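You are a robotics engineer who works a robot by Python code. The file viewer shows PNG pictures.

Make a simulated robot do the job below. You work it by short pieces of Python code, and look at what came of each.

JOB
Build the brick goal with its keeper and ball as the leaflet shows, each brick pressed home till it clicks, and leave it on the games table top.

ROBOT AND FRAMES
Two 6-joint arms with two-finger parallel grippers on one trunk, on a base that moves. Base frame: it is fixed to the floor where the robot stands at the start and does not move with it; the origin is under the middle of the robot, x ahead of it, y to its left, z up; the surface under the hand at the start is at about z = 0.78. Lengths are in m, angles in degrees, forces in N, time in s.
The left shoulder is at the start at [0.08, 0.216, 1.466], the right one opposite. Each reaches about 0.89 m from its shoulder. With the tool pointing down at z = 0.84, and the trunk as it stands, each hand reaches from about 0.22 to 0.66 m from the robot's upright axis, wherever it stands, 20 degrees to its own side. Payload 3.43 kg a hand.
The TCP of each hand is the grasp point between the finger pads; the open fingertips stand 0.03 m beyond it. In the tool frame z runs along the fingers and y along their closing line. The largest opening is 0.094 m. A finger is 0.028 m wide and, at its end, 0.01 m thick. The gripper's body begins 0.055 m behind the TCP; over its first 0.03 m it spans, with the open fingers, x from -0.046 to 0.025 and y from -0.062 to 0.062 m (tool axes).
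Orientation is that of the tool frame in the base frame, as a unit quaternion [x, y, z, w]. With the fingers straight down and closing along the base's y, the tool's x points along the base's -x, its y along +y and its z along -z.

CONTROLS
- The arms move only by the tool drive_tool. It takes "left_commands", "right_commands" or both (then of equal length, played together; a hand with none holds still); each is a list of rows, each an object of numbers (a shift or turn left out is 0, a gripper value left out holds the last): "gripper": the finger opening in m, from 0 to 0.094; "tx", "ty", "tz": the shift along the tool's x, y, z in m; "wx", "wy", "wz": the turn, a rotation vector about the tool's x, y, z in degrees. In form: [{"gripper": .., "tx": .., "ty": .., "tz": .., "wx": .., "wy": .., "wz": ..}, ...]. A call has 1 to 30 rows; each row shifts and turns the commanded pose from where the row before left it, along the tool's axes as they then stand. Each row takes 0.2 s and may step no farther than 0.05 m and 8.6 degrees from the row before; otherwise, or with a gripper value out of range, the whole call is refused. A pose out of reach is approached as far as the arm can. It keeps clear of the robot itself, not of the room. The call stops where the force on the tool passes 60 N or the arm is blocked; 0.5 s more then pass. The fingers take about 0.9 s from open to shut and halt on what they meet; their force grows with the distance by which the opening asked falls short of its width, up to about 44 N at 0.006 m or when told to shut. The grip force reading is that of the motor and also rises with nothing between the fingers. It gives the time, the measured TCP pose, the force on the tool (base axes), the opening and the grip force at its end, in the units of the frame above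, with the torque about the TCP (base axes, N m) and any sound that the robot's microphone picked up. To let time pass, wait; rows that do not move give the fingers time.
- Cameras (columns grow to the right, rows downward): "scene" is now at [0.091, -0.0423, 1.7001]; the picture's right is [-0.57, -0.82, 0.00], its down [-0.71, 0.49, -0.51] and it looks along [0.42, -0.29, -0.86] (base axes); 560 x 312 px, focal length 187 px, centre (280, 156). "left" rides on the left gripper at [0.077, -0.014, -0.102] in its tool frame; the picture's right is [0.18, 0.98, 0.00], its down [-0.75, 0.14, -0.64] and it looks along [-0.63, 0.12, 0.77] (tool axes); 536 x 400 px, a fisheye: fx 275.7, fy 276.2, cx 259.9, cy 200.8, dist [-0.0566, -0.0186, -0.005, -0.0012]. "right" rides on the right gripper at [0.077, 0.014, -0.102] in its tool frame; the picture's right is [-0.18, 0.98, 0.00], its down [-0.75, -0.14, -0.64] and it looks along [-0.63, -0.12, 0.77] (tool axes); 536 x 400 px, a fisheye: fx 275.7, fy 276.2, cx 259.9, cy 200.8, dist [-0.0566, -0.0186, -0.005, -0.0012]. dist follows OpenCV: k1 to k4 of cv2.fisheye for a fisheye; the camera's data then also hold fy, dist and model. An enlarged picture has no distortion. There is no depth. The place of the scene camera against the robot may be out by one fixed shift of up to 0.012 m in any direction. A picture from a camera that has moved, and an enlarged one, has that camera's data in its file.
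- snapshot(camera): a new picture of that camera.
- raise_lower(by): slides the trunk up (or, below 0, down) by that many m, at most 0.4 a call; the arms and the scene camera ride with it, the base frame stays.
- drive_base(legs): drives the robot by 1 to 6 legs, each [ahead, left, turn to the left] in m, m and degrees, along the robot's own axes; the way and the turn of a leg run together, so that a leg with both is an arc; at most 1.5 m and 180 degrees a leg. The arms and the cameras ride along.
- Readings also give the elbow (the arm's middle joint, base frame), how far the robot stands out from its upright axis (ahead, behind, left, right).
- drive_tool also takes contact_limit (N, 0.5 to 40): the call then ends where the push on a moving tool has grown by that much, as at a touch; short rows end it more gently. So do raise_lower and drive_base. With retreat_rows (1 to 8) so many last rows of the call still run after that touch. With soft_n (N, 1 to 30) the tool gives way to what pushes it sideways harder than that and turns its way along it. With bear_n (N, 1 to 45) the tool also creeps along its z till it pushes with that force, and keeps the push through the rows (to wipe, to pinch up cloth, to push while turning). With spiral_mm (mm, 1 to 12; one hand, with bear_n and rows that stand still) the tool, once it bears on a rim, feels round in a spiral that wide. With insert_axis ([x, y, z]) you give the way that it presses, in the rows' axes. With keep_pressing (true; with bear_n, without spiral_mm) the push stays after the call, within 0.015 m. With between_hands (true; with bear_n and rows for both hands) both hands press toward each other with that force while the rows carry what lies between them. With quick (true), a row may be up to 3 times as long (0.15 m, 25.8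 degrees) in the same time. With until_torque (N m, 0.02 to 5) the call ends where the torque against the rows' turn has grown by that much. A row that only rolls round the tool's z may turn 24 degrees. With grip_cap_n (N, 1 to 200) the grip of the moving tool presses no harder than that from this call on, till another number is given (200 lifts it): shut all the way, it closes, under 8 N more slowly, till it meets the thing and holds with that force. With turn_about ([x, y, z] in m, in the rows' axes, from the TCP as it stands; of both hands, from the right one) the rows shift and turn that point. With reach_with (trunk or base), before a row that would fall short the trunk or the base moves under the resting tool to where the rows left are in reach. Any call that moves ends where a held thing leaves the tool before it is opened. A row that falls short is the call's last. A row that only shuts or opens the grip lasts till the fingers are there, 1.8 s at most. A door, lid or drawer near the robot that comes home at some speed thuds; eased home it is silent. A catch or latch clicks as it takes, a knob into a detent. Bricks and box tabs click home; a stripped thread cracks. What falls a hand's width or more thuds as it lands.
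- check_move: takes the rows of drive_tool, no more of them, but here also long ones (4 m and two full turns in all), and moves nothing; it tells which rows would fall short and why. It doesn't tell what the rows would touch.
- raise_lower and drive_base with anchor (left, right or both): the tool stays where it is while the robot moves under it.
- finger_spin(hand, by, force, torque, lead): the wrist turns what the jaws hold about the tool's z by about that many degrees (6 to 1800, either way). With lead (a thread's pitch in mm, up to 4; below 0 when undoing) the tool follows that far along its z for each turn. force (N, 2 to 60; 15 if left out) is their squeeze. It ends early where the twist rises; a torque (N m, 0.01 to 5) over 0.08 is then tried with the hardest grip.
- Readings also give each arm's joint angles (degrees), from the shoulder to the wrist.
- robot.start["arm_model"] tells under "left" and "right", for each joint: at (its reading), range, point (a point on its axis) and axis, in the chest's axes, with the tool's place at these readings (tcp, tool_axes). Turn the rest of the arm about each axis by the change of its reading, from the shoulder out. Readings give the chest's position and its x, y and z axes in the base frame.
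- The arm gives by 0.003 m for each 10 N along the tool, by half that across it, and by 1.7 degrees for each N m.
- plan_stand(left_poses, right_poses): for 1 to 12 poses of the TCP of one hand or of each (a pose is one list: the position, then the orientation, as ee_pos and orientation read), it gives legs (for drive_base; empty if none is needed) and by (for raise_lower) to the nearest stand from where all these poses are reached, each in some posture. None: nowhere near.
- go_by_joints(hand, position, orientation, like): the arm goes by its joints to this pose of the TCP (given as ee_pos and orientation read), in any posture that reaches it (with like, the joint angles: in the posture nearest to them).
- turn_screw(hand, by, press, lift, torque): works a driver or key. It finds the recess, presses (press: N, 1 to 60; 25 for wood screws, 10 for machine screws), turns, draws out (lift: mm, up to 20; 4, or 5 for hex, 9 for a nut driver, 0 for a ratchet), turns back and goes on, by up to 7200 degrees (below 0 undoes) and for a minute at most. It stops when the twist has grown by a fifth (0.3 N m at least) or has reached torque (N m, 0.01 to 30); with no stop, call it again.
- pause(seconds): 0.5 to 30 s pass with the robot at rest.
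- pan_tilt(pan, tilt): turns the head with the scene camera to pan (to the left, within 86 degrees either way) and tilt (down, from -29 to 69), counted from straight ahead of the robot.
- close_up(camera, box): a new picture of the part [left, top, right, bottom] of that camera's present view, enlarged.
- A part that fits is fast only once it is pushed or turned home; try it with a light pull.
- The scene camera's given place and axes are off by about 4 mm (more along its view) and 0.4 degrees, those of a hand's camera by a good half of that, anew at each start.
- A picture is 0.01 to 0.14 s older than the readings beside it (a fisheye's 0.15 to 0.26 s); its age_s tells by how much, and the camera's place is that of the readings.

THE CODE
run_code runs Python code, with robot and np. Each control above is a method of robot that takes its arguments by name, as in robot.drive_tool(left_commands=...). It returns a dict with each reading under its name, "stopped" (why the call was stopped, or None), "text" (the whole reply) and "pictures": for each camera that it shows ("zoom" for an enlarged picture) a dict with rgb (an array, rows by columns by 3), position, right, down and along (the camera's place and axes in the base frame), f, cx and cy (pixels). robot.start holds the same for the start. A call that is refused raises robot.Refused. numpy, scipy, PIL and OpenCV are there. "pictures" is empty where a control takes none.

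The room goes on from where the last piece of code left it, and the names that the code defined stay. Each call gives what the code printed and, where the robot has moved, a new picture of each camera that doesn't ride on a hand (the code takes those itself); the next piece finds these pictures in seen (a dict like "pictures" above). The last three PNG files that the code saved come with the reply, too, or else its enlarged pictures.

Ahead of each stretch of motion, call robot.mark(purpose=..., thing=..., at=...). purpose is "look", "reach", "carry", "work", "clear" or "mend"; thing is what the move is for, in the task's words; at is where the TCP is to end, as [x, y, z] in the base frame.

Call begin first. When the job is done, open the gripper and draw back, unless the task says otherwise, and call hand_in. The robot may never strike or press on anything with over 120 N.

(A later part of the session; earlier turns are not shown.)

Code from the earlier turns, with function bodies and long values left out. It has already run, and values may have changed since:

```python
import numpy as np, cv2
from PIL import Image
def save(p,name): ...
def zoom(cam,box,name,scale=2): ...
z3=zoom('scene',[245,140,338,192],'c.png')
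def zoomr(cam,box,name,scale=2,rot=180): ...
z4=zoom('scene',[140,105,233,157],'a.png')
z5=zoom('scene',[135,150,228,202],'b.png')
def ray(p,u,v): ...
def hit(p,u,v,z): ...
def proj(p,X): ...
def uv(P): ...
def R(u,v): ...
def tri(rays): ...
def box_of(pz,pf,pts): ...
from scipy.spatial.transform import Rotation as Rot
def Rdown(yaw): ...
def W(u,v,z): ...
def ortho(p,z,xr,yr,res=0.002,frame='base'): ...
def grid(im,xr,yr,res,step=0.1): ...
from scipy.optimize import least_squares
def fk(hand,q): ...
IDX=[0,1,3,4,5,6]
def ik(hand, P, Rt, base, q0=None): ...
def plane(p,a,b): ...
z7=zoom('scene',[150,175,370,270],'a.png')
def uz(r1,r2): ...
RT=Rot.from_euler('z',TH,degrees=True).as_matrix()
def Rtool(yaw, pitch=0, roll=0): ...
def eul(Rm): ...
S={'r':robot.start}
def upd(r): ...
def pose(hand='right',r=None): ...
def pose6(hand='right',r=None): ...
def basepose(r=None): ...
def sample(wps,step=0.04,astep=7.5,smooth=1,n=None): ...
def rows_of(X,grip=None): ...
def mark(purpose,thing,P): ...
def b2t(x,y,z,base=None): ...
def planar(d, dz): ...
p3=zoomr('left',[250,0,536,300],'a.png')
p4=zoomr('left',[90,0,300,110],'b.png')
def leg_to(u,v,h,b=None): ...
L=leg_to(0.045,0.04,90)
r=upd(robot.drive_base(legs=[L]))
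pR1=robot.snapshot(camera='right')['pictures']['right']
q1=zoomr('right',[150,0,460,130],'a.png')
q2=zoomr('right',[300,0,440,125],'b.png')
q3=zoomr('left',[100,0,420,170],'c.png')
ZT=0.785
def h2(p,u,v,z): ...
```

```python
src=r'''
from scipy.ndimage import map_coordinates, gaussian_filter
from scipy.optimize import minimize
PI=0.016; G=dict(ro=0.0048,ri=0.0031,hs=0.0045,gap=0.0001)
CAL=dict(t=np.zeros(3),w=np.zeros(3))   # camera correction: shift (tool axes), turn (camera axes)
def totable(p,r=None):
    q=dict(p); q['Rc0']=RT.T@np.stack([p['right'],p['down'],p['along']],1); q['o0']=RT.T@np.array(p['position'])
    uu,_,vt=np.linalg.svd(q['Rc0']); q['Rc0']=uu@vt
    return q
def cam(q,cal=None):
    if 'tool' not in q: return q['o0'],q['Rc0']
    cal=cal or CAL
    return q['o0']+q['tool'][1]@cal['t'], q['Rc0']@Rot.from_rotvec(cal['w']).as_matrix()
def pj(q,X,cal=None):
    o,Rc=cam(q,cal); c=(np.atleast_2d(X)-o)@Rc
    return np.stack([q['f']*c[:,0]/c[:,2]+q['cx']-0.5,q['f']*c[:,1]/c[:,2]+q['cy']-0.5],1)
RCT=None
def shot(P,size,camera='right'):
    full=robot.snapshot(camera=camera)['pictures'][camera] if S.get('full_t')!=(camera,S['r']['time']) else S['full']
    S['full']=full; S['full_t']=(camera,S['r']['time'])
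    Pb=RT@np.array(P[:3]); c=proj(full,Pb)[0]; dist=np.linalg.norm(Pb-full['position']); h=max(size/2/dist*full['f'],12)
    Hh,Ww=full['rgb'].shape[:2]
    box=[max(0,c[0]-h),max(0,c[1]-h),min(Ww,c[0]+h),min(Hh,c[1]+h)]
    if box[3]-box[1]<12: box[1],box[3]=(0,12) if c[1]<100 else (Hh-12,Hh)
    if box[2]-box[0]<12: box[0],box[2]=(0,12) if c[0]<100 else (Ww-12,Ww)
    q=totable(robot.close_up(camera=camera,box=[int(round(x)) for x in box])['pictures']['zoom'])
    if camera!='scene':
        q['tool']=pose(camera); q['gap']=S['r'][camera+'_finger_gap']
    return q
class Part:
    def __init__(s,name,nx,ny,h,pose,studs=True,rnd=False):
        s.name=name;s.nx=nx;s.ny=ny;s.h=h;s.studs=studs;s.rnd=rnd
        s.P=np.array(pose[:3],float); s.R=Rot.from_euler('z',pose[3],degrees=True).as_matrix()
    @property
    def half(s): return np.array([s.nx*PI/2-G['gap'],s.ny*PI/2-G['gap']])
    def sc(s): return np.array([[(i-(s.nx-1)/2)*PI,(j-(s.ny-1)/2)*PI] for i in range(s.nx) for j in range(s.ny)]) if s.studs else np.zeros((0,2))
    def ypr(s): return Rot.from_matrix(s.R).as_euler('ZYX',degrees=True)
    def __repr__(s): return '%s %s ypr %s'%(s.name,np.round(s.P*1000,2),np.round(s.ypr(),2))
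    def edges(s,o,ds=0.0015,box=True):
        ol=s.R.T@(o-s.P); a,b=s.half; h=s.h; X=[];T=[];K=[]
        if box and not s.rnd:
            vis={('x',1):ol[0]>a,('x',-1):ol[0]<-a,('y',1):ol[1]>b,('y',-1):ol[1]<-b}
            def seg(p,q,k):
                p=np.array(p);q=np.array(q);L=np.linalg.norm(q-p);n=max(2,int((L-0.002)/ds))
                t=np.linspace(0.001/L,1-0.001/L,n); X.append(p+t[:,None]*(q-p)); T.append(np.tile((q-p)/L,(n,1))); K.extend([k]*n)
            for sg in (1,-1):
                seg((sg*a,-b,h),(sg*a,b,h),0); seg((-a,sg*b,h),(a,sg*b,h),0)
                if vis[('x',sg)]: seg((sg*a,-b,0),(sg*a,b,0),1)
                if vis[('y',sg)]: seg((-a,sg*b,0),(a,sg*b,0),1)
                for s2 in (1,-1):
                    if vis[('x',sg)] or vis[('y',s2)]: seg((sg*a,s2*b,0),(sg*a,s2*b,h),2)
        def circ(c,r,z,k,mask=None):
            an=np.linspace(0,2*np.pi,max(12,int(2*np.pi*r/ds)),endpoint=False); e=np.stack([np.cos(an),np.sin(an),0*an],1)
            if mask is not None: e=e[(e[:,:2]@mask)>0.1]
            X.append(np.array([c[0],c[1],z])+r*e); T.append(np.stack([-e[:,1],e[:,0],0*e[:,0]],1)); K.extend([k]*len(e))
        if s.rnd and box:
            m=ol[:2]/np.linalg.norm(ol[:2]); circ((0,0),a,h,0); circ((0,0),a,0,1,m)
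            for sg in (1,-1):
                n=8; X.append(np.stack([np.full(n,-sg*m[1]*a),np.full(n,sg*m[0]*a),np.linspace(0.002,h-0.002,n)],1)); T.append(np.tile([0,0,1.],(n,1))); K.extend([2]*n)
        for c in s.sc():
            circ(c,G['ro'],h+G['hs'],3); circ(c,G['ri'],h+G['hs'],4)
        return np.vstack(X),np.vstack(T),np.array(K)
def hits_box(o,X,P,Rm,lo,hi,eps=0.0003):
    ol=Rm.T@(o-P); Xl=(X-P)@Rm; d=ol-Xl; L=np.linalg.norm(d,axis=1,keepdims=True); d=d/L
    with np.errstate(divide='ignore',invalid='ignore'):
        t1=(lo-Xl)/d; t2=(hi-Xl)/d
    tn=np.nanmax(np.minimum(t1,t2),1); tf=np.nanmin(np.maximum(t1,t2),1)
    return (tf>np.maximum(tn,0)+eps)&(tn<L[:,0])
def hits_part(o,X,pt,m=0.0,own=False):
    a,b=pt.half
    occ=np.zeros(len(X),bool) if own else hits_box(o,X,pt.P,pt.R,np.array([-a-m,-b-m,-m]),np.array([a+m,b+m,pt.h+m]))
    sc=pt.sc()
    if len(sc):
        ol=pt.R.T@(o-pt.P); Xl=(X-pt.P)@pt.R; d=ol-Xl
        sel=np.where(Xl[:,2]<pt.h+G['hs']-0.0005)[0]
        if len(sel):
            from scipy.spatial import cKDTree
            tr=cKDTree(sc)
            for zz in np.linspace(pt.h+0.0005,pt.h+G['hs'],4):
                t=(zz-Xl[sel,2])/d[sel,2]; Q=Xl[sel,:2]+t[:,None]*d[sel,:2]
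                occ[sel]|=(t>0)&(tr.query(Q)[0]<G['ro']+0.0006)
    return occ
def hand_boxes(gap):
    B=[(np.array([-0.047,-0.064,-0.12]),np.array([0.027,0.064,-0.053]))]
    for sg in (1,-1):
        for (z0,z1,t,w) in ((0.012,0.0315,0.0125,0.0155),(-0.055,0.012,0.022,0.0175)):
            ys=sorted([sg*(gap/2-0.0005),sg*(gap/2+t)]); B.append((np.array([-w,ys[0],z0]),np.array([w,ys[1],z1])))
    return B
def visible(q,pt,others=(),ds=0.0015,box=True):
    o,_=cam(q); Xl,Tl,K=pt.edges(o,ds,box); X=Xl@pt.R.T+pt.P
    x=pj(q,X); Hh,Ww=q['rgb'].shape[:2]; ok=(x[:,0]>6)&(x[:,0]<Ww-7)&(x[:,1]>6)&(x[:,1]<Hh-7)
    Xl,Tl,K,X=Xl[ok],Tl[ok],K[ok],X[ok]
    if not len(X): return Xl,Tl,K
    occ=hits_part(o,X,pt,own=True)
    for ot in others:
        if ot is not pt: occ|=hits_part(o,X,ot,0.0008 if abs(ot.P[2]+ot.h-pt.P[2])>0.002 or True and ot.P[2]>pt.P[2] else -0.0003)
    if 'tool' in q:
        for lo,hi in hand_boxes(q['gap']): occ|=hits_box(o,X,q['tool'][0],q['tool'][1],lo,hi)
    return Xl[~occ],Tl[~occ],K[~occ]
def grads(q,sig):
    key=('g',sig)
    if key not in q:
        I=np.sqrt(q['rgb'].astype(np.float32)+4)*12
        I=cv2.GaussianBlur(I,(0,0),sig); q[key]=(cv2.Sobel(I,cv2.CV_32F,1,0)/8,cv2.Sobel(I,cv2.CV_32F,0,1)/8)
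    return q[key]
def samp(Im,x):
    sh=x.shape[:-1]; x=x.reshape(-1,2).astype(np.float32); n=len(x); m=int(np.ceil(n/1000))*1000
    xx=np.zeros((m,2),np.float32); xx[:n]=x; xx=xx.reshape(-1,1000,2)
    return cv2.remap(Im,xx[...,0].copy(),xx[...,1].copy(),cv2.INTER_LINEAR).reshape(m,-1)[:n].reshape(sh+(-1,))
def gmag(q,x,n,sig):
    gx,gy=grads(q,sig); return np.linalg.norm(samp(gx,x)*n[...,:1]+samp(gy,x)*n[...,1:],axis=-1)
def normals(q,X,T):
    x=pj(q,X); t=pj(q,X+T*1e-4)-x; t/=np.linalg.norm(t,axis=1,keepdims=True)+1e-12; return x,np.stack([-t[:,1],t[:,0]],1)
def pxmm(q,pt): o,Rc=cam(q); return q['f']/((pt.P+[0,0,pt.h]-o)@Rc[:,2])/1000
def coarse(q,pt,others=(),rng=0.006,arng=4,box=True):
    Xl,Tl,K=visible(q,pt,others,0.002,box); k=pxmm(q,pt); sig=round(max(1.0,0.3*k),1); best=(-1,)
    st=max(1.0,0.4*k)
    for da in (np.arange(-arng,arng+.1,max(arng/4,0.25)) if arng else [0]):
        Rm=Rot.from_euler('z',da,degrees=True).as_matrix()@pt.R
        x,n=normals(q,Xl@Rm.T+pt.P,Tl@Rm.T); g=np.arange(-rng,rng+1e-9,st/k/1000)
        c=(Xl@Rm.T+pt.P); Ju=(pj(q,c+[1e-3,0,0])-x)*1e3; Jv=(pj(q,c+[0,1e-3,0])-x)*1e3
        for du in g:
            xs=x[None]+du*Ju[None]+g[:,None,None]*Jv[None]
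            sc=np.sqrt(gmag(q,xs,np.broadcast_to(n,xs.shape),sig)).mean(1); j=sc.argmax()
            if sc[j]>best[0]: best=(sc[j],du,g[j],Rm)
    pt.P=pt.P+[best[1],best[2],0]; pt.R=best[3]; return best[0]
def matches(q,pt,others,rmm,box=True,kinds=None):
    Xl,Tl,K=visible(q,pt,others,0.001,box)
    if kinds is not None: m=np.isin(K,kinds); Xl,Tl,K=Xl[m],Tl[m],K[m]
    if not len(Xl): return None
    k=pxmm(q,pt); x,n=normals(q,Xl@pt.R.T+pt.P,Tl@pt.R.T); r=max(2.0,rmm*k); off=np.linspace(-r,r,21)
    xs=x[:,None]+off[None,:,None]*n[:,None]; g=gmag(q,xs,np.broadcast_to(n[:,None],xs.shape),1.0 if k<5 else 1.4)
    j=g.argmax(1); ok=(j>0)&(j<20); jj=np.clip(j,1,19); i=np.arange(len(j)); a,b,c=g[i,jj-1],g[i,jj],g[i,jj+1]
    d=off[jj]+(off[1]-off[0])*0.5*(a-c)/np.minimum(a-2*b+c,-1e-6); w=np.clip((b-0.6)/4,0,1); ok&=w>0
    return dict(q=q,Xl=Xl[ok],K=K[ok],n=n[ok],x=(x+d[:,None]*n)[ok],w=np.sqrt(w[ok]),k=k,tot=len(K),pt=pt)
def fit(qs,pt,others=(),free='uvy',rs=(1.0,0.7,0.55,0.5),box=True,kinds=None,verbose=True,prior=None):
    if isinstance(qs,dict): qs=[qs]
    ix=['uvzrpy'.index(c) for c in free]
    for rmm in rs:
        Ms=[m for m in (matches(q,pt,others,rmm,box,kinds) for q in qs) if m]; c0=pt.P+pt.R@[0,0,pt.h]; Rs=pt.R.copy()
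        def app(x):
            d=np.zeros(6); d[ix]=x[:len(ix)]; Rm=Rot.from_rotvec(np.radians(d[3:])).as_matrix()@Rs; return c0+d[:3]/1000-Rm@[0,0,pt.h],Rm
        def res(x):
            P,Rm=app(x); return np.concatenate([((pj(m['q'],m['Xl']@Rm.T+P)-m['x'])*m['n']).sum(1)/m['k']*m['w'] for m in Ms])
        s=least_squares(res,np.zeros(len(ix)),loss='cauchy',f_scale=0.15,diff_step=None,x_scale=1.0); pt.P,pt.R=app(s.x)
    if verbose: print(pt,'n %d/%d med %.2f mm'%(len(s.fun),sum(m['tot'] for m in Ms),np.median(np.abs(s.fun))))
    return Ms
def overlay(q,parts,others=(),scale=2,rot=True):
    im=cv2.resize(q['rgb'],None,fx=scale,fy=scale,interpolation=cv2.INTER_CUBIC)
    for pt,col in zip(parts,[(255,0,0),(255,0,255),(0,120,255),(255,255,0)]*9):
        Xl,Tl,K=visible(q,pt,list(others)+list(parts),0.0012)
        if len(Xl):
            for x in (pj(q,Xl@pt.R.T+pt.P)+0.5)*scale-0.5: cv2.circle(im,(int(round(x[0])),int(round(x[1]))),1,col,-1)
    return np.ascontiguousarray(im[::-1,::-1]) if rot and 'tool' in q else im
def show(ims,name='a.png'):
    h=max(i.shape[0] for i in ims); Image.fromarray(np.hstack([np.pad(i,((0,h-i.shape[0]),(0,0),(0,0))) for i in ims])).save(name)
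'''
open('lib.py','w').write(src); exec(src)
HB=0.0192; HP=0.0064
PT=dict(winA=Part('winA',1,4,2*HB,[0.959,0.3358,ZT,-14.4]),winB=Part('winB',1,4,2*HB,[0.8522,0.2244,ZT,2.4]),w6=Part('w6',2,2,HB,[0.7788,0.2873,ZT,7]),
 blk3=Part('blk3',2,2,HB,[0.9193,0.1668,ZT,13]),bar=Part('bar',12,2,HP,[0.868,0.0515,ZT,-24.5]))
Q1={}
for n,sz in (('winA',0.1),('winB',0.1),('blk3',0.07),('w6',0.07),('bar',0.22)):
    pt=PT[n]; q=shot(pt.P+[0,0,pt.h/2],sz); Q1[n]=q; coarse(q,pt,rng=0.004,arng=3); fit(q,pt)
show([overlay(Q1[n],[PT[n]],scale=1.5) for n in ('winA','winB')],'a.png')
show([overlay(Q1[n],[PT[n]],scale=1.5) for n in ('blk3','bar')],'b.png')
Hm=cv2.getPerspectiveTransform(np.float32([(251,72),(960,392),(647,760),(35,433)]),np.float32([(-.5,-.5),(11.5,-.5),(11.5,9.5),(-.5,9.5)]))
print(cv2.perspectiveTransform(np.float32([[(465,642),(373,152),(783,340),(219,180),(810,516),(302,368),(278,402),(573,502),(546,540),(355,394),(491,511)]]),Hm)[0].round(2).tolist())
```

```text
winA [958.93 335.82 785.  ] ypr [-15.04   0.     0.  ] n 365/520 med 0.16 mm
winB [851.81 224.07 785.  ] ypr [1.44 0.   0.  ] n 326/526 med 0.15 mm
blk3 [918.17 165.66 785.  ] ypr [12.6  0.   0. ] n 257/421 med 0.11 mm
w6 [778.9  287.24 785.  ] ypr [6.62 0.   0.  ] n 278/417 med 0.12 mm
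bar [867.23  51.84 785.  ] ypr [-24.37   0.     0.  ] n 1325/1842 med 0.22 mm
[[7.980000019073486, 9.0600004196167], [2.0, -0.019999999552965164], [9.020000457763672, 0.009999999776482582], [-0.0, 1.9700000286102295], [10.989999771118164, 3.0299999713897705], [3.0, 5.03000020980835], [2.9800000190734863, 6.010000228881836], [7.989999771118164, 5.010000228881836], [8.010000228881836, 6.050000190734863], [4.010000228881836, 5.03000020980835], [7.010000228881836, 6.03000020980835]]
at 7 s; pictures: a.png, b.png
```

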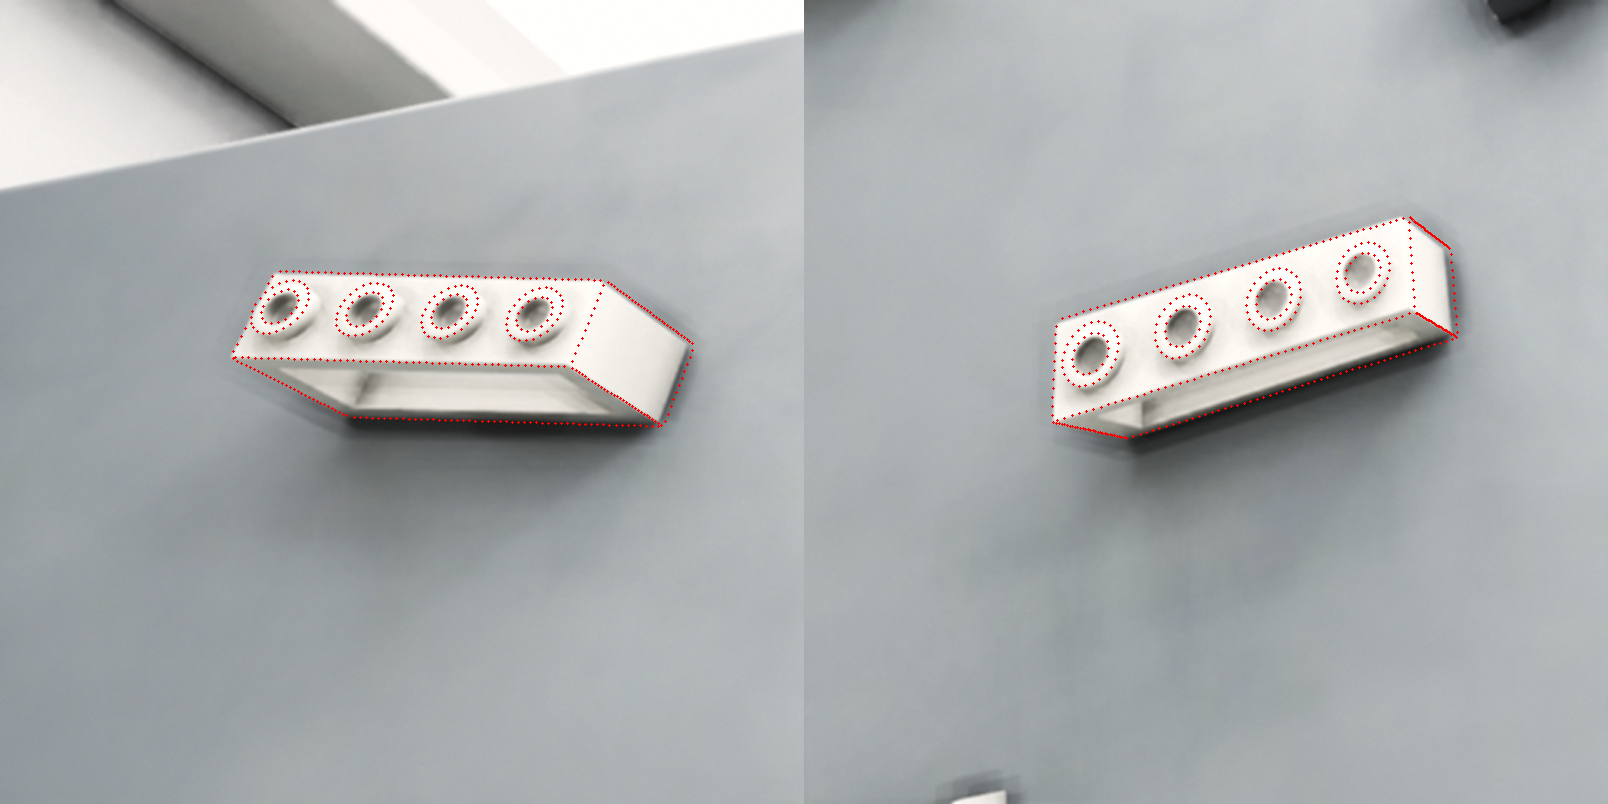

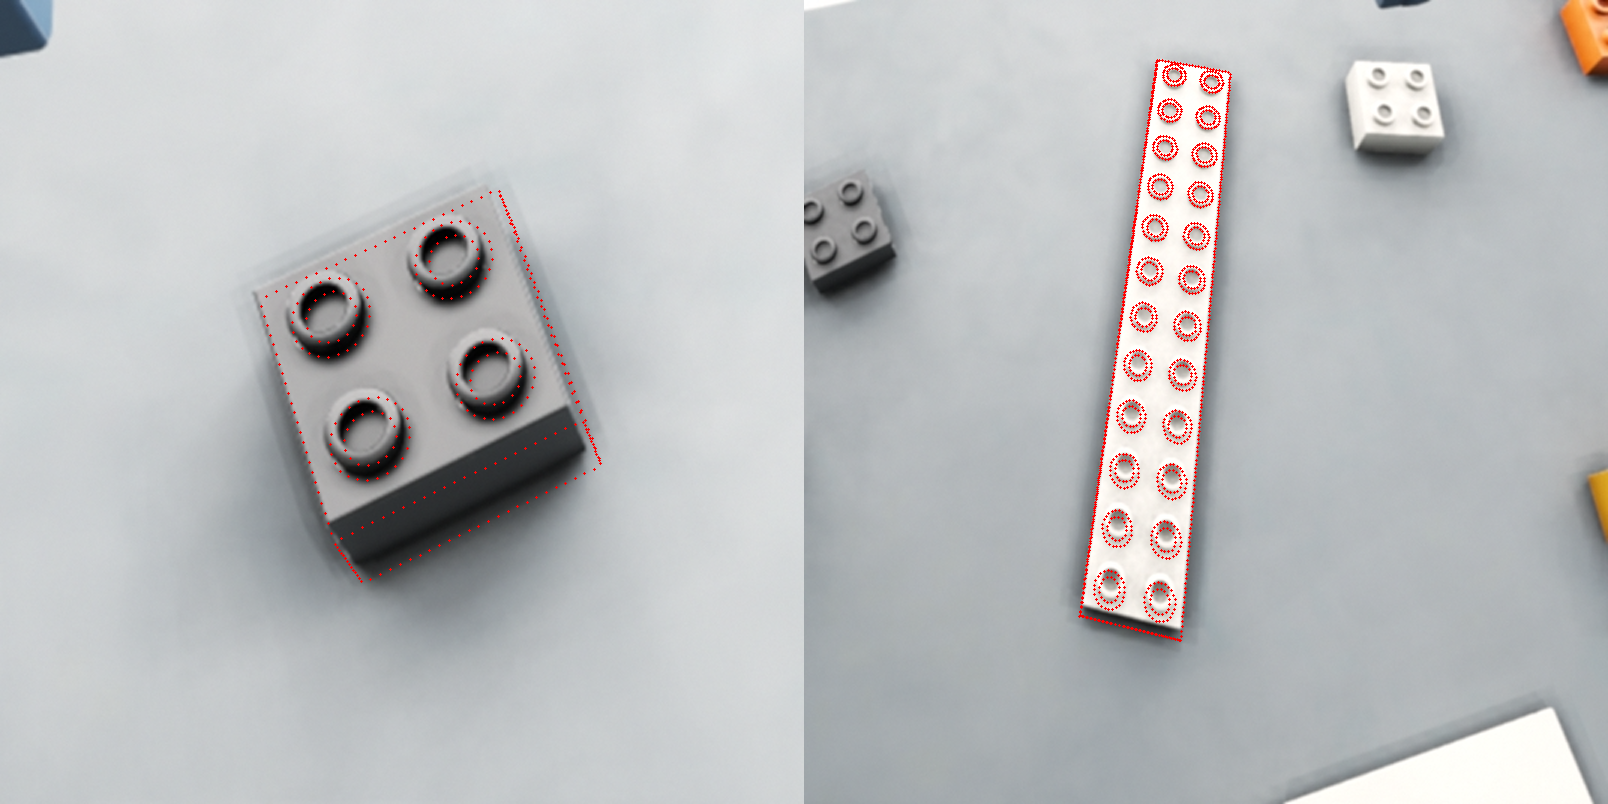

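```python
src=src.replace("circ(c,G['ro'],h+G['hs'],3); circ(c,G['ri'],h+G['hs'],4)",
"""circ(c,G['ro'],h+G['hs'],3); circ(c,G['ri'],h+G['hs'],4)
            m=ol[:2]-c; mm=np.linalg.norm(m); sh=mm/(ol[2]-h)*G['hs']
            if sh>0.0007:
                circ(c,G['ro'],h,5,m/mm*0.25)
                if sh<1.5*G['ri']:
                    n0=len(K); circ(c,G['ri'],h,6,-m/mm*0.1/(sh/2/G['ri']+0.15))""")
src=src.replace("sel=np.where(Xl[:,2]<pt.h+G['hs']-0.0005)[0]","sel=np.where(Xl[:,2]<pt.h+G['hs']-0.0005)[0]\n        if own and len(sel):\n            from scipy.spatial import cKDTree\n            sel=sel[cKDTree(sc).query(Xl[sel,:2])[0]>G['ro']+0.0002]")
src=src.replace("sc=np.sqrt(gmag(q,xs,np.broadcast_to(n,xs.shape),sig)).mean(1)","gm=gmag(q,xs,np.broadcast_to(n,xs.shape),sig); sc=(gm/(1+gm/12)).mean(1)")
src=src.replace("sig=round(max(1.0,0.3*k),1)","sig=round(max(1.0,0.22*k),1)").replace("st=max(1.0,0.4*k)","st=max(1.0,0.3*k)")
src=src.replace("ro=0.0048,ri=0.0031,hs=0.0045","ro=0.0047,ri=0.0031,hs=0.0046")
open('lib.py','w').write(src); exec(src)
def copyp(p):
    n=Part(p.name,p.nx,p.ny,p.h,[0,0,0,0],p.studs,p.rnd); n.P=p.P.copy(); n.R=p.R.copy(); return n
for n in PT: PT[n]=copyp(PT[n])
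for n in Q1:
    pt=PT[n]; q=Q1[n]; o=cam(q)[0]
    t=(0.781+pt.h-o[2])/(pt.P[2]+pt.h-o[2]); top=o+(pt.P+[0,0,pt.h]-o)*t; pt.P=top-[0,0,pt.h]
    print(coarse(q,pt,rng=0.004,arng=2)); fit(q,pt); fit(q,pt,free='uvzy')
show([overlay(Q1[n],[PT[n]],scale=1.5) for n in ('w6','winB')],'a.png')
show([overlay(Q1[n],[PT[n]],scale=1.5) for n in ('blk3','bar')],'b.png')
```

```text
4.821099594104857
winA [960.94 338.62 781.  ] ypr [-14.75   0.     0.  ] n 463/577 med 0.13 mm
winA [963.07 341.37 776.39] ypr [-14.58   0.     0.  ] n 473/578 med 0.09 mm
4.886883683504701
winB [852.6  225.51 781.  ] ypr [1.9 0.  0. ] n 458/592 med 0.16 mm
winB [853.69 227.38 775.25] ypr [2.38 0.   0.  ] n 473/592 med 0.08 mm
4.930502419729164
blk3 [920.77 167.3  781.  ] ypr [12.73  0.    0.  ] n 358/486 med 0.12 mm
blk3 [921.92 167.65 777.95] ypr [12.99  0.    0.  ] n 389/486 med 0.15 mm
5.065352594878474
w6 [778.59 289.32 781.  ] ypr [6.64 0.   0.  ] n 334/436 med 0.12 mm
w6 [778.57 290.54 778.38] ypr [6.61 0.   0.  ] n 340/436 med 0.09 mm
5.100098976226762
bar [869.82  50.51 781.  ] ypr [-24.37   0.     0.  ] n 1665/2139 med 0.21 mm
bar [869.8   50.53 781.12] ypr [-24.37   0.     0.  ] n 1666/2139 med 0.21 mm
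at 7 s; pictures: a.png, b.png
```

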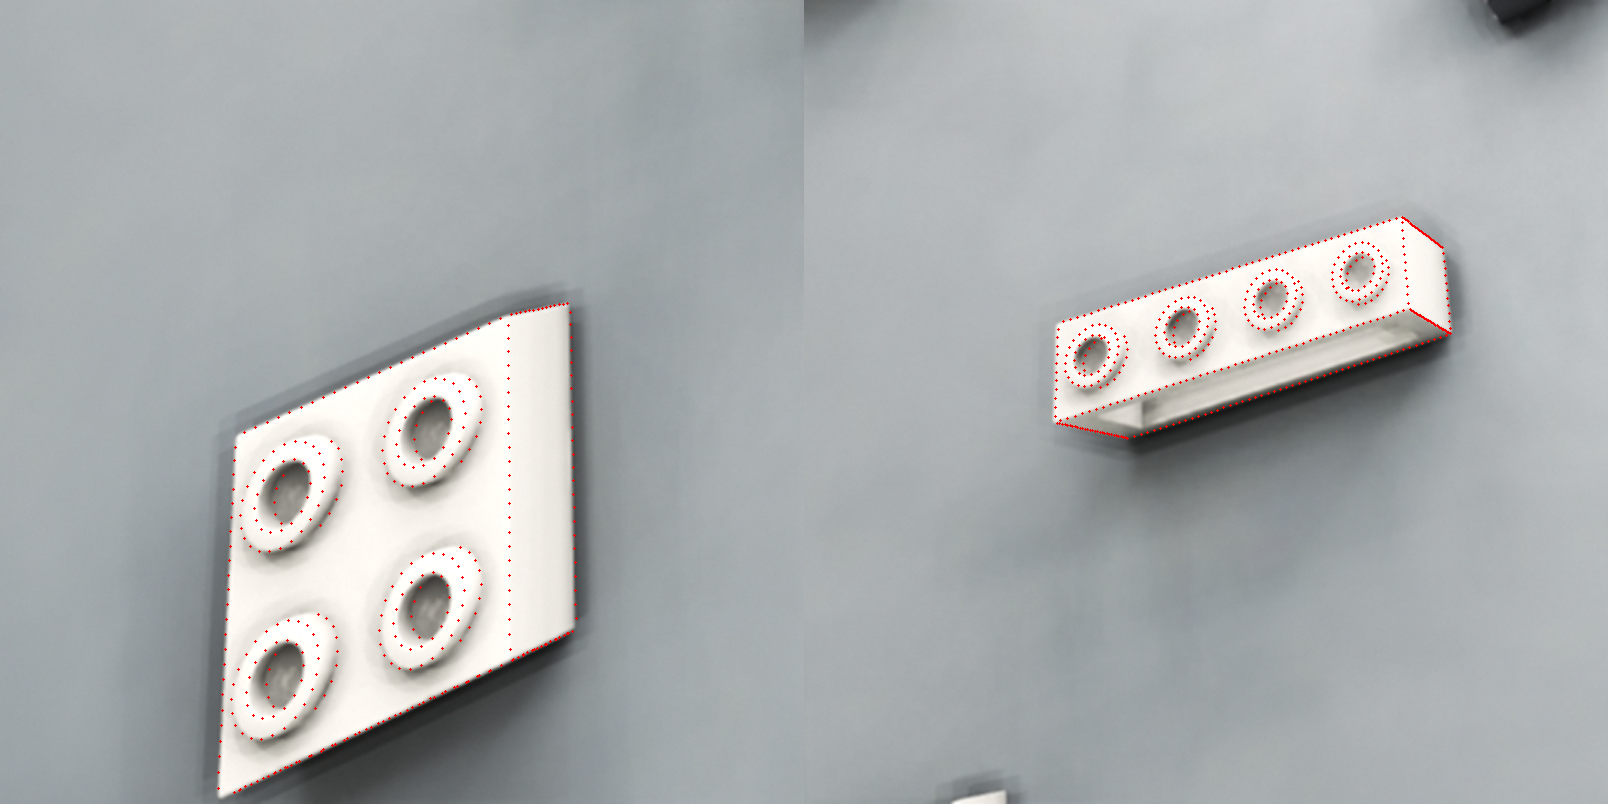

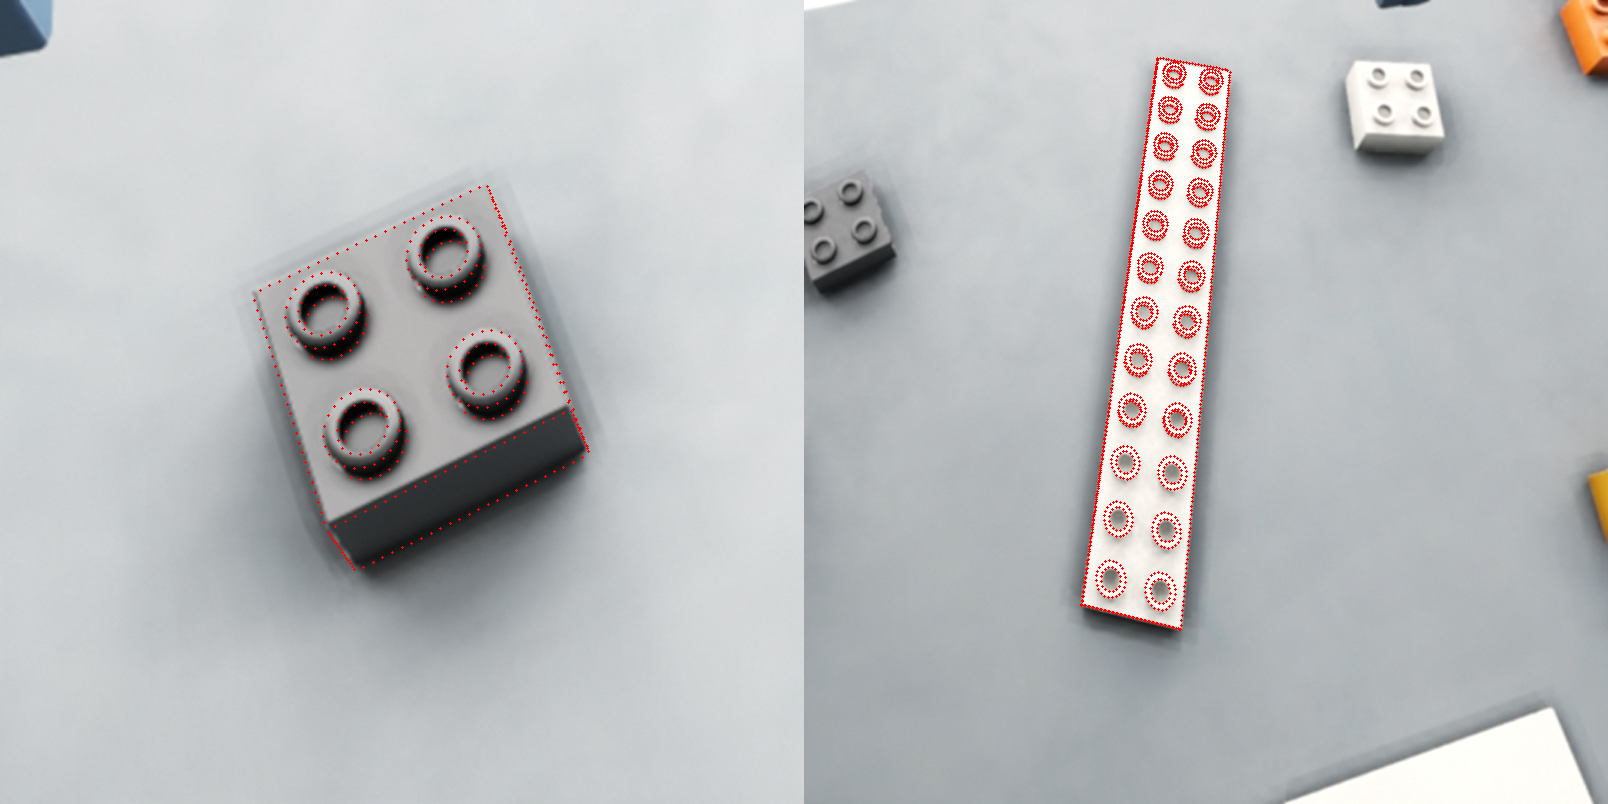

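```python
ZT=0.7805; G['gap']=0.0002
E0=np.array([0.693,-0.036,1.046]);E1=np.array([0.686,0.385,1.048])
B0=np.array([0.543,-0.035,0.783]);B1=np.array([0.543,0.385,0.783])
LF=np.array([(E0+(E1-E0)*s)*t+(B0+(B1-B0)*s)*(1-t) for s in np.linspace(0,1,85) for t in np.linspace(0,1,40)])
GUS=np.array([np.array([0.721,v,0.783])*(1-t)+np.array([0.67,v,1.0])*t for v in (0.054,0.303) for t in np.linspace(0,1,30)])
from scipy.spatial import cKDTree
LT=cKDTree(np.vstack([LF,GUS]))
def armclear(X6,base,q0=None):
    Rm=Rtool(*X6[3:6]); q,e,pts=ik('right',X6[:3],Rm,base,q0)
    w=pts[5]; d=(w-pts[4])/np.linalg.norm(w-pts[4])
    fa=w-np.linspace(0,0.32,60)[:,None]*d
    ua=pts[1]+np.linspace(0,1,30)[:,None]*(pts[3]-pts[1])
    ha=X6[:3]-np.linspace(0.11,0.205,10)[:,None]*Rm[:,2]
    loc=np.array([[x,y,z] for x in (-0.046,0.03) for y in (-0.075,0,0.075) for z in (-0.055,-0.11)]+[[x,y,z] for x in (0.06,0.1) for y in (-0.01,0.035) for z in (-0.08,-0.125)]+[[x,y,0.03] for x in(-.014,.014) for y in (-.06,.06)])
    hp=X6[:3]+loc@Rm.T
    return q,e,dict(fore=LT.query(fa)[0].min(),upper=LT.query(ua)[0].min(),wrist=LT.query(ha)[0].min(),hand=LT.query(hp)[0].min())
def grasp_pose(pt,yaw,pitch,tip,off=(0,0)):
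    # tip: height of the fingertips' lowest corner above the part's underside; the tool axis crosses the part's middle within the overlap
    Rm=Rtool(yaw,pitch); zc=tip+0.014*abs(np.sin(np.radians(pitch)))
    zm=min((zc+pt.h)/2,zc+0.008); c=pt.P+pt.R@[off[0],off[1],0]+[0,0,zm]
    T=c+Rm[:,2]*((zm-zc)/np.cos(np.radians(pitch))-0.03)
    return np.r_[T,yaw,pitch,0]
def fmt(t): return 'q %s err %.4f %s'%(np.round(t[0][IDX]),t[1],{k:round(float(v),3) for k,v in t[2].items()})
for n,zz in (('winA',0.7805),):
    pt=PT[n]; fit(Q1[n],pt,free='uvzy'); o=cam(Q1[n])[0]; t=(zz+pt.h-o[2])/(pt.P[2]+pt.h-o[2]); pt.P=o+(pt.P+[0,0,pt.h]-o)*t-[0,0,pt.h]; print(pt)
for pitch in (5,10,15,20,25):
    g=grasp_pose(PT['winA'],-14.7,pitch,0.014)
    for zc in np.arange(1.22,1.45,0.02):
        t=armclear(g,[0.097,0.155,90,zc])
        if t[1]<1e-4 and t[0][3]<32: print(pitch,round(zc,2),fmt(t))
```

```text
winA [961.97 340.03 778.77] ypr [-14.6   0.    0. ] n 459/577 med 0.07 mm
winA [961.14 338.99 780.5 ] ypr [-14.6   0.    0. ]
5 1.26 q [ 80.  58.  26.  -2. -80.  25.] err 0.0000 {'fore': 0.009, 'upper': 0.074, 'wrist': 0.256, 'hand': 0.164}
10 1.3 q [ 79.  53.  28.  -4. -72.  26.] err 0.0000 {'fore': 0.018, 'upper': 0.094, 'wrist': 0.237, 'hand': 0.156}
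15 1.34 q [ 79.  51.  23.  -7. -62.  29.] err 0.0000 {'fore': 0.036, 'upper': 0.121, 'wrist': 0.219, 'hand': 0.149}
20 1.36 q [ 78.  47.  27. -11. -57.  31.] err 0.0000 {'fore': 0.028, 'upper': 0.13, 'wrist': 0.202, 'hand': 0.14}
25 1.38 q [ 77.  45.  27. -15. -50.  35.] err 0.0000 {'fore': 0.026, 'upper': 0.143, 'wrist': 0.186, 'hand': 0.131}
at 7 s; pictures: none, as the robot has not moved
```

```python
def reach_at(el):
    p,Rr,pts=fk('right',[0,90,0,el,0,0,0]); return np.linalg.norm(pts[5]-pts[1])
def shoulder(base): return b2t(0.0798,-0.2155,base[3],base)
def zc_for(g,base,el):
    w=g[:3]-0.205*Rtool(*g[3:6])[:,2]; sh=shoulder(list(base[:3])+[0]); d=np.linalg.norm((w-sh)[:2]); L=reach_at(el)
    return w[2]+np.sqrt(L*L-d*d) if L>d else None
for base in ([0.097,0.155,90],[0.107,0.18,92]):
  for tip in (0.024,):
    for pitch in (8,12,16,20,25,30):
        g=grasp_pose(PT['winA'],-14.6,pitch,tip)
        for el in (14,20):
            zc=zc_for(g,base,el)
            if zc: t=armclear(g,base+[zc]); print(base,pitch,el,round(zc,3),fmt(t))
z9=robot.snapshot(camera='scene')
```

```text
[0.097, 0.155, 90] 8 14 1.31 q [ 80.  60.  14.  -4. -67.  26.] err 0.0000 {'fore': 0.06, 'upper': 0.124, 'wrist': 0.244, 'hand': 0.161}
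[0.097, 0.155, 90] 8 20 1.307 q [ 80.  58.  20.  -4. -70.  26.] err 0.0000 {'fore': 0.045, 'upper': 0.111, 'wrist': 0.244, 'hand': 0.161}
[0.097, 0.155, 90] 12 14 1.339 q [ 79.  57.  14.  -6. -60.  28.] err 0.0000 {'fore': 0.065, 'upper': 0.139, 'wrist': 0.229, 'hand': 0.155}
[0.097, 0.155, 90] 12 20 1.336 q [ 79.  55.  20.  -6. -64.  28.] err 0.0000 {'fore': 0.051, 'upper': 0.127, 'wrist': 0.229, 'hand': 0.155}
[0.097, 0.155, 90] 16 14 1.363 q [ 78.  55.  14.  -9. -54.  30.] err 0.0000 {'fore': 0.067, 'upper': 0.152, 'wrist': 0.214, 'hand': 0.149}
[0.097, 0.155, 90] 16 20 1.361 q [ 78.  52.  20.  -8. -58.  30.] err 0.0000 {'fore': 0.054, 'upper': 0.14, 'wrist': 0.214, 'hand': 0.149}
[0.097, 0.155, 90] 20 14 1.383 q [ 78.  53.  13. -12. -49.  33.] err 0.0000 {'fore': 0.066, 'upper': 0.162, 'wrist': 0.199, 'hand': 0.141}
[0.097, 0.155, 90] 20 20 1.38 q [ 78.  50.  20. -11. -52.  32.] err 0.0000 {'fore': 0.054, 'upper': 0.151, 'wrist': 0.199, 'hand': 0.141}
[0.097, 0.155, 90] 25 14 1.403 q [ 77.  50.  13. -17. -42.  38.] err 0.0000 {'fore': 0.061, 'upper': 0.172, 'wrist': 0.182, 'hand': 0.132}
[0.097, 0.155, 90] 25 20 1.4 q [ 77.  47.  20. -16. -46.  37.] err 0.0000 {'fore': 0.049, 'upper': 0.162, 'wrist': 0.182, 'hand': 0.132}
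[0.097, 0.155, 90] 30 14 1.417 q [ 76.  48.  12. -24. -36.  45.] err 0.0000 {'fore': 0.053, 'upper': 0.179, 'wrist': 0.166, 'hand': 0.124}
[0.097, 0.155, 90] 30 20 1.415 q [ 76.  45.  20. -22. -40.  42.] err 0.0000 {'fore': 0.042, 'upper': 0.17, 'wrist': 0.166, 'hand': 0.124}
[0.107, 0.18, 92] 8 14 1.337 q [ 85.  58.  14.  -3. -64.  23.] err 0.0000 {'fore': 0.069, 'upper': 0.134, 'wrist': 0.244, 'hand': 0.161}
[0.107, 0.18, 92] 8 20 1.333 q [ 85.  55.  20.  -3. -68.  23.] err 0.0000 {'fore': 0.055, 'upper': 0.121, 'wrist': 0.244, 'hand': 0.161}
[0.107, 0.18, 92] 12 14 1.363 q [ 84.  55.  14.  -5. -58.  25.] err 0.0000 {'fore': 0.073, 'upper': 0.148, 'wrist': 0.229, 'hand': 0.155}
[0.107, 0.18, 92] 12 20 1.36 q [ 84.  52.  20.  -5. -61.  25.] err 0.0000 {'fore': 0.06, 'upper': 0.136, 'wrist': 0.229, 'hand': 0.155}
[0.107, 0.18, 92] 16 14 1.386 q [ 83.  53.  14.  -8. -52.  27.] err 0.0000 {'fore': 0.074, 'upper': 0.16, 'wrist': 0.214, 'hand': 0.149}
[0.107, 0.18, 92] 16 20 1.383 q [ 83.  50.  20.  -8. -55.  27.] err 0.0000 {'fore': 0.061, 'upper': 0.148, 'wrist': 0.214, 'hand': 0.149}
[0.107, 0.18, 92] 20 14 1.404 q [ 83.  51.  13. -11. -46.  30.] err 0.0000 {'fore': 0.072, 'upper': 0.169, 'wrist': 0.199, 'hand': 0.141}
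[0.107, 0.18, 92] 20 20 1.401 q [ 83.  48.  20. -10. -50.  29.] err 0.0000 {'fore': 0.06, 'upper': 0.158, 'wrist': 0.199, 'hand': 0.141}
[0.107, 0.18, 92] 25 14 1.422 q [ 82.  48.  13. -16. -39.  35.] err 0.0000 {'fore': 0.066, 'upper': 0.178, 'wrist': 0.182, 'hand': 0.132}
[0.107, 0.18, 92] 25 20 1.42 q [ 82.  45.  20. -15. -43.  34.] err 0.0000 {'fore': 0.055, 'upper': 0.168, 'wrist': 0.182, 'hand': 0.132}
[0.107, 0.18, 92] 30 14 1.436 q [ 81.  46.  12. -23. -33.  42.] err 0.0000 {'fore': 0.058, 'upper': 0.185, 'wrist': 0.166, 'hand': 0.124}
[0.107, 0.18, 92] 30 20 1.433 q [ 81.  43.  20. -21. -37.  39.] err 0.0000 {'fore': 0.047, 'upper': 0.176, 'wrist': 0.166, 'hand': 0.124}
at 7 s; pictures: none, as the robot has not moved
```

```python
st=robot.start
for hand,pic,pts in (('left',z5,[(591,200),(905,200),(591,400),(913,400),(592,600),(917,600)]),('left',z7,[(175,100),(313,100),(174,300),(318,300),(163,360),(323,360),(153,450),(319,450)]),('right',z3,[(808,200),(1085,200),(822,400),(1105,400),(835,600),(1118,600)]),('right',z7,[(836,100),(956,100),(844,240),(966,240)])):
    p,Rr,P=fk(hand,st[hand+'_joint angles']); P=P+np.array(st['chest position']); w=P[5]; a=(w-P[4])/np.linalg.norm(w-P[4])
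    for u,v in pts:
        o,d=ray(pic,u/2,v/2); n=np.cross(a,d); n/=np.linalg.norm(n); dist=(o-w)@n
        t=np.linalg.lstsq(np.c_[a,-d],o-w,rcond=None)[0]
        print(hand,'along',round(t[0],3),'r',round(dist,4),'dir z',round(n[2]*np.sign(dist),2))
```

```text
left along -0.046 r 0.0342 dir z 0.39
left along -0.05 r -0.0401 dir z -0.28
left along -0.097 r 0.0345 dir z 0.39
left along -0.103 r -0.0402 dir z -0.28
left along -0.145 r 0.0346 dir z 0.39
left along -0.154 r -0.0393 dir z -0.29
left along -0.089 r 0.0337 dir z 0.39
left along -0.095 r -0.0421 dir z -0.28
left along -0.201 r 0.0348 dir z 0.39
left along -0.213 r -0.0406 dir z -0.28
left along -0.232 r 0.0403 dir z 0.4
left along -0.246 r -0.042 dir z -0.28
left along -0.276 r 0.0452 dir z 0.41
left along -0.294 r -0.038 dir z -0.29
right along -0.043 r 0.0337 dir z -0.18
right along -0.049 r -0.0385 dir z 0.28
right along -0.098 r 0.0336 dir z -0.18
right along -0.101 r -0.0393 dir z 0.28
right along -0.151 r 0.0337 dir z -0.18
right along -0.153 r -0.0384 dir z 0.28
right along -0.122 r 0.0324 dir z -0.18
right along -0.125 r -0.04 dir z 0.29
right along -0.208 r 0.0333 dir z -0.18
right along -0.208 r -0.039 dir z 0.28
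at 7 s; pictures: none, as the robot has not moved
```

```python
def drive(u,v,h,quiet=True):
    r=upd(robot.drive_base(legs=[leg_to(u,v,h)])); print('drive: stopped',r['stopped'],'base',basepose(),'hand',pose6())
    if r['stopped'] or not quiet: print(r['text'])
    return r
def brief(r):
    extra=[l for l in r['text'].split('\n') if not l.startswith(('time','left','right_','trunk travel','robot x','stands out','chest','head pan','right joints allow'))]
    print('  t %.1f hand %s F %s gap %.4f grip %.1f zc %.4f q %s'%(r['time'],pose6('right',r),RT.T@np.array(r['right_contact_force']),r['right_finger_gap'],r['right_gripper_force'],r['chest position'][2],np.array(r['right_joint angles'])[IDX]),*extra)
def go(wps,grip=None,step=0.04,astep=7.5,smooth=1,check=True,start=None,**kw):
    X=sample([pose6() if start is None else start]+list(wps),step,astep,smooth); rows=rows_of(X,grip)
    for k in range(0,len(rows),30):
        if check:
            t=robot.check_move(right_commands=rows[k:k+30])['text']
            if 'every row is in reach' not in t: raise RuntimeError(t)
        r=upd(robot.drive_tool(right_commands=rows[k:k+30],**kw)); brief(r)
        if r['stopped']: break
    return r
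def lift(by,**kw):
    r=upd(robot.raise_lower(by=float(by),**kw)); brief(r); return r
g=grasp_pose(PT['winA'],-14.6,14,0.022)
mark('reach','window brick',g)
drive(0.102,0.166,91)
b=basepose(); zc=zc_for(g,list(b[:3]),18); print(g,zc)
hov=g.copy(); hov[2]+=b[3]-zc
X=sample([pose6(),hov],0.025)
for x in X: print(x,fmt(armclear(x,b)))
print(robot.check_move(right_commands=rows_of(X))['text'])
```

```text
drive: stopped stopped in leg 1: the robot was blocked (the scanner: something stands in the base's way); the commanded pose is now the measured one base [ 0.08    0.1147 89.5593  1.4664] hand [ 0.8899  0.1996  1.0915 -0.6633 -0.1126 -0.0214]
time: 12.0
left_ee_pos: [-0.0419, 0.3222, 0.9205]
left_orientation: [-0.565, 0.825, 0.0, 0.0]
left_contact_force: [-0.2, 0.0, -1.1]
left_torque: [0.0, 0.01, 0.01]
left_finger_gap: 0.0942
left_gripper_force: 0.0
left_joint angles: [12.7, -43.4, 0.0, 130.6, 0.0, -87.2, -12.7]
left_elbow: [-0.0905, 0.0112, 1.1771]
right_ee_pos: [0.9026, -0.131, 1.0915]
right_orientation: [0.187, 0.982, 0.0, -0.001]
right_contact_force: [-0.2, -0.1, 0.1]
right_torque: [0.02, 0.01, 0.0]
right_finger_gap: 0.0941
right_gripper_force: 0.1
right_joint angles: [88.9, 44.8, 0.0, 63.1, 0.0, -108.0, 1.4]
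right_elbow: [0.6101, -0.0238, 1.234]
trunk travel left (down, up): [-0.797, 0.043]
robot x, y, heading: [0.1167, 0.0756, 68.5]
stands out: [0.305, 0.364, 0.341, 0.857]
chest position: [0.1156, 0.0786, 1.4664]
chest axes: [[0.3639, 0.9314, -0.0001], [-0.9314, 0.3639, 0.0001], [0.0001, 0.0, 1.0]]
head pan, tilt: [-34.8, 59.5]
stops so far: 1
stopped in leg 1: the robot was blocked (the scanner: something stands in the base's way); the commanded pose is now the measured one
[  0.9557   0.3404   0.835  -14.6     14.       0.    ] 1.293047115783335
[ 0.8899  0.1996  1.0915 -0.6633 -0.1126 -0.0214] q [  89.   45.   63.   -0. -108.    1.] err 0.0000 {'fore': 0.176, 'upper': 0.218, 'wrist': 0.254, 'hand': 0.16}
[ 0.892   0.204   1.0889 -1.0988  0.3284 -0.0208] q [  88.   45.   63.   -0. -107.    2.] err 0.0000 {'fore': 0.175, 'upper': 0.218, 'wrist': 0.253, 'hand': 0.159}
[ 0.8982  0.2172  1.0811 -2.4053  1.6515 -0.0188] q [  87.   45.   61.   -0. -104.    5.] err 0.0000 {'fore': 0.174, 'upper': 0.219, 'wrist': 0.251, 'hand': 0.154}
[ 0.9064  0.2348  1.0707 -4.1474  3.4155 -0.0161] q [  85.   45.   59.   -1. -100.    8.] err 0.0000 {'fore': 0.173, 'upper': 0.219, 'wrist': 0.25, 'hand': 0.149}
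[ 0.9146  0.2524  1.0603 -5.8895  5.1796 -0.0134] q [ 84.  45.  56.  -1. -96.  12.] err 0.0000 {'fore': 0.172, 'upper': 0.221, 'wrist': 0.249, 'hand': 0.146}
[ 0.9228  0.27    1.0499 -7.6316  6.9437 -0.0107] q [ 82.  46.  52.  -2. -92.  15.] err 0.0000 {'fore': 0.173, 'upper': 0.223, 'wrist': 0.248, 'hand': 0.144}
[ 0.931   0.2876  1.0395 -9.3737  8.7078 -0.008 ] q [ 80.  48.  48.  -3. -87.  19.] err 0.0000 {'fore': 0.174, 'upper': 0.227, 'wrist': 0.248, 'hand': 0.144}
[  0.9393   0.3052   1.0291 -11.1158  10.4718  -0.0054] q [ 78.  50.  42.  -4. -82.  23.] err 0.0000 {'fore': 0.178, 'upper': 0.234, 'wrist': 0.249, 'hand': 0.146}
[  0.9475   0.3228   1.0187 -12.8579  12.2359  -0.0027] q [ 77.  52.  34.  -5. -76.  27.] err 0.0000 {'fore': 0.185, 'upper': 0.245, 'wrist': 0.25, 'hand': 0.149}
[  0.9536   0.336    1.0109 -14.1645  13.559   -0.0007] q [ 75.  56.  24.  -7. -69.  30.] err 0.0000 {'fore': 0.196, 'upper': 0.262, 'wrist': 0.252, 'hand': 0.153}
[  0.9557   0.3404   1.0083 -14.6     14.       0.    ] q [ 75.  59.  18.  -7. -65.  32.] err 0.0000 {'fore': 0.206, 'upper': 0.275, 'wrist': 0.252, 'hand': 0.155}
every row is in reach
at 12 s; pictures: scene
```

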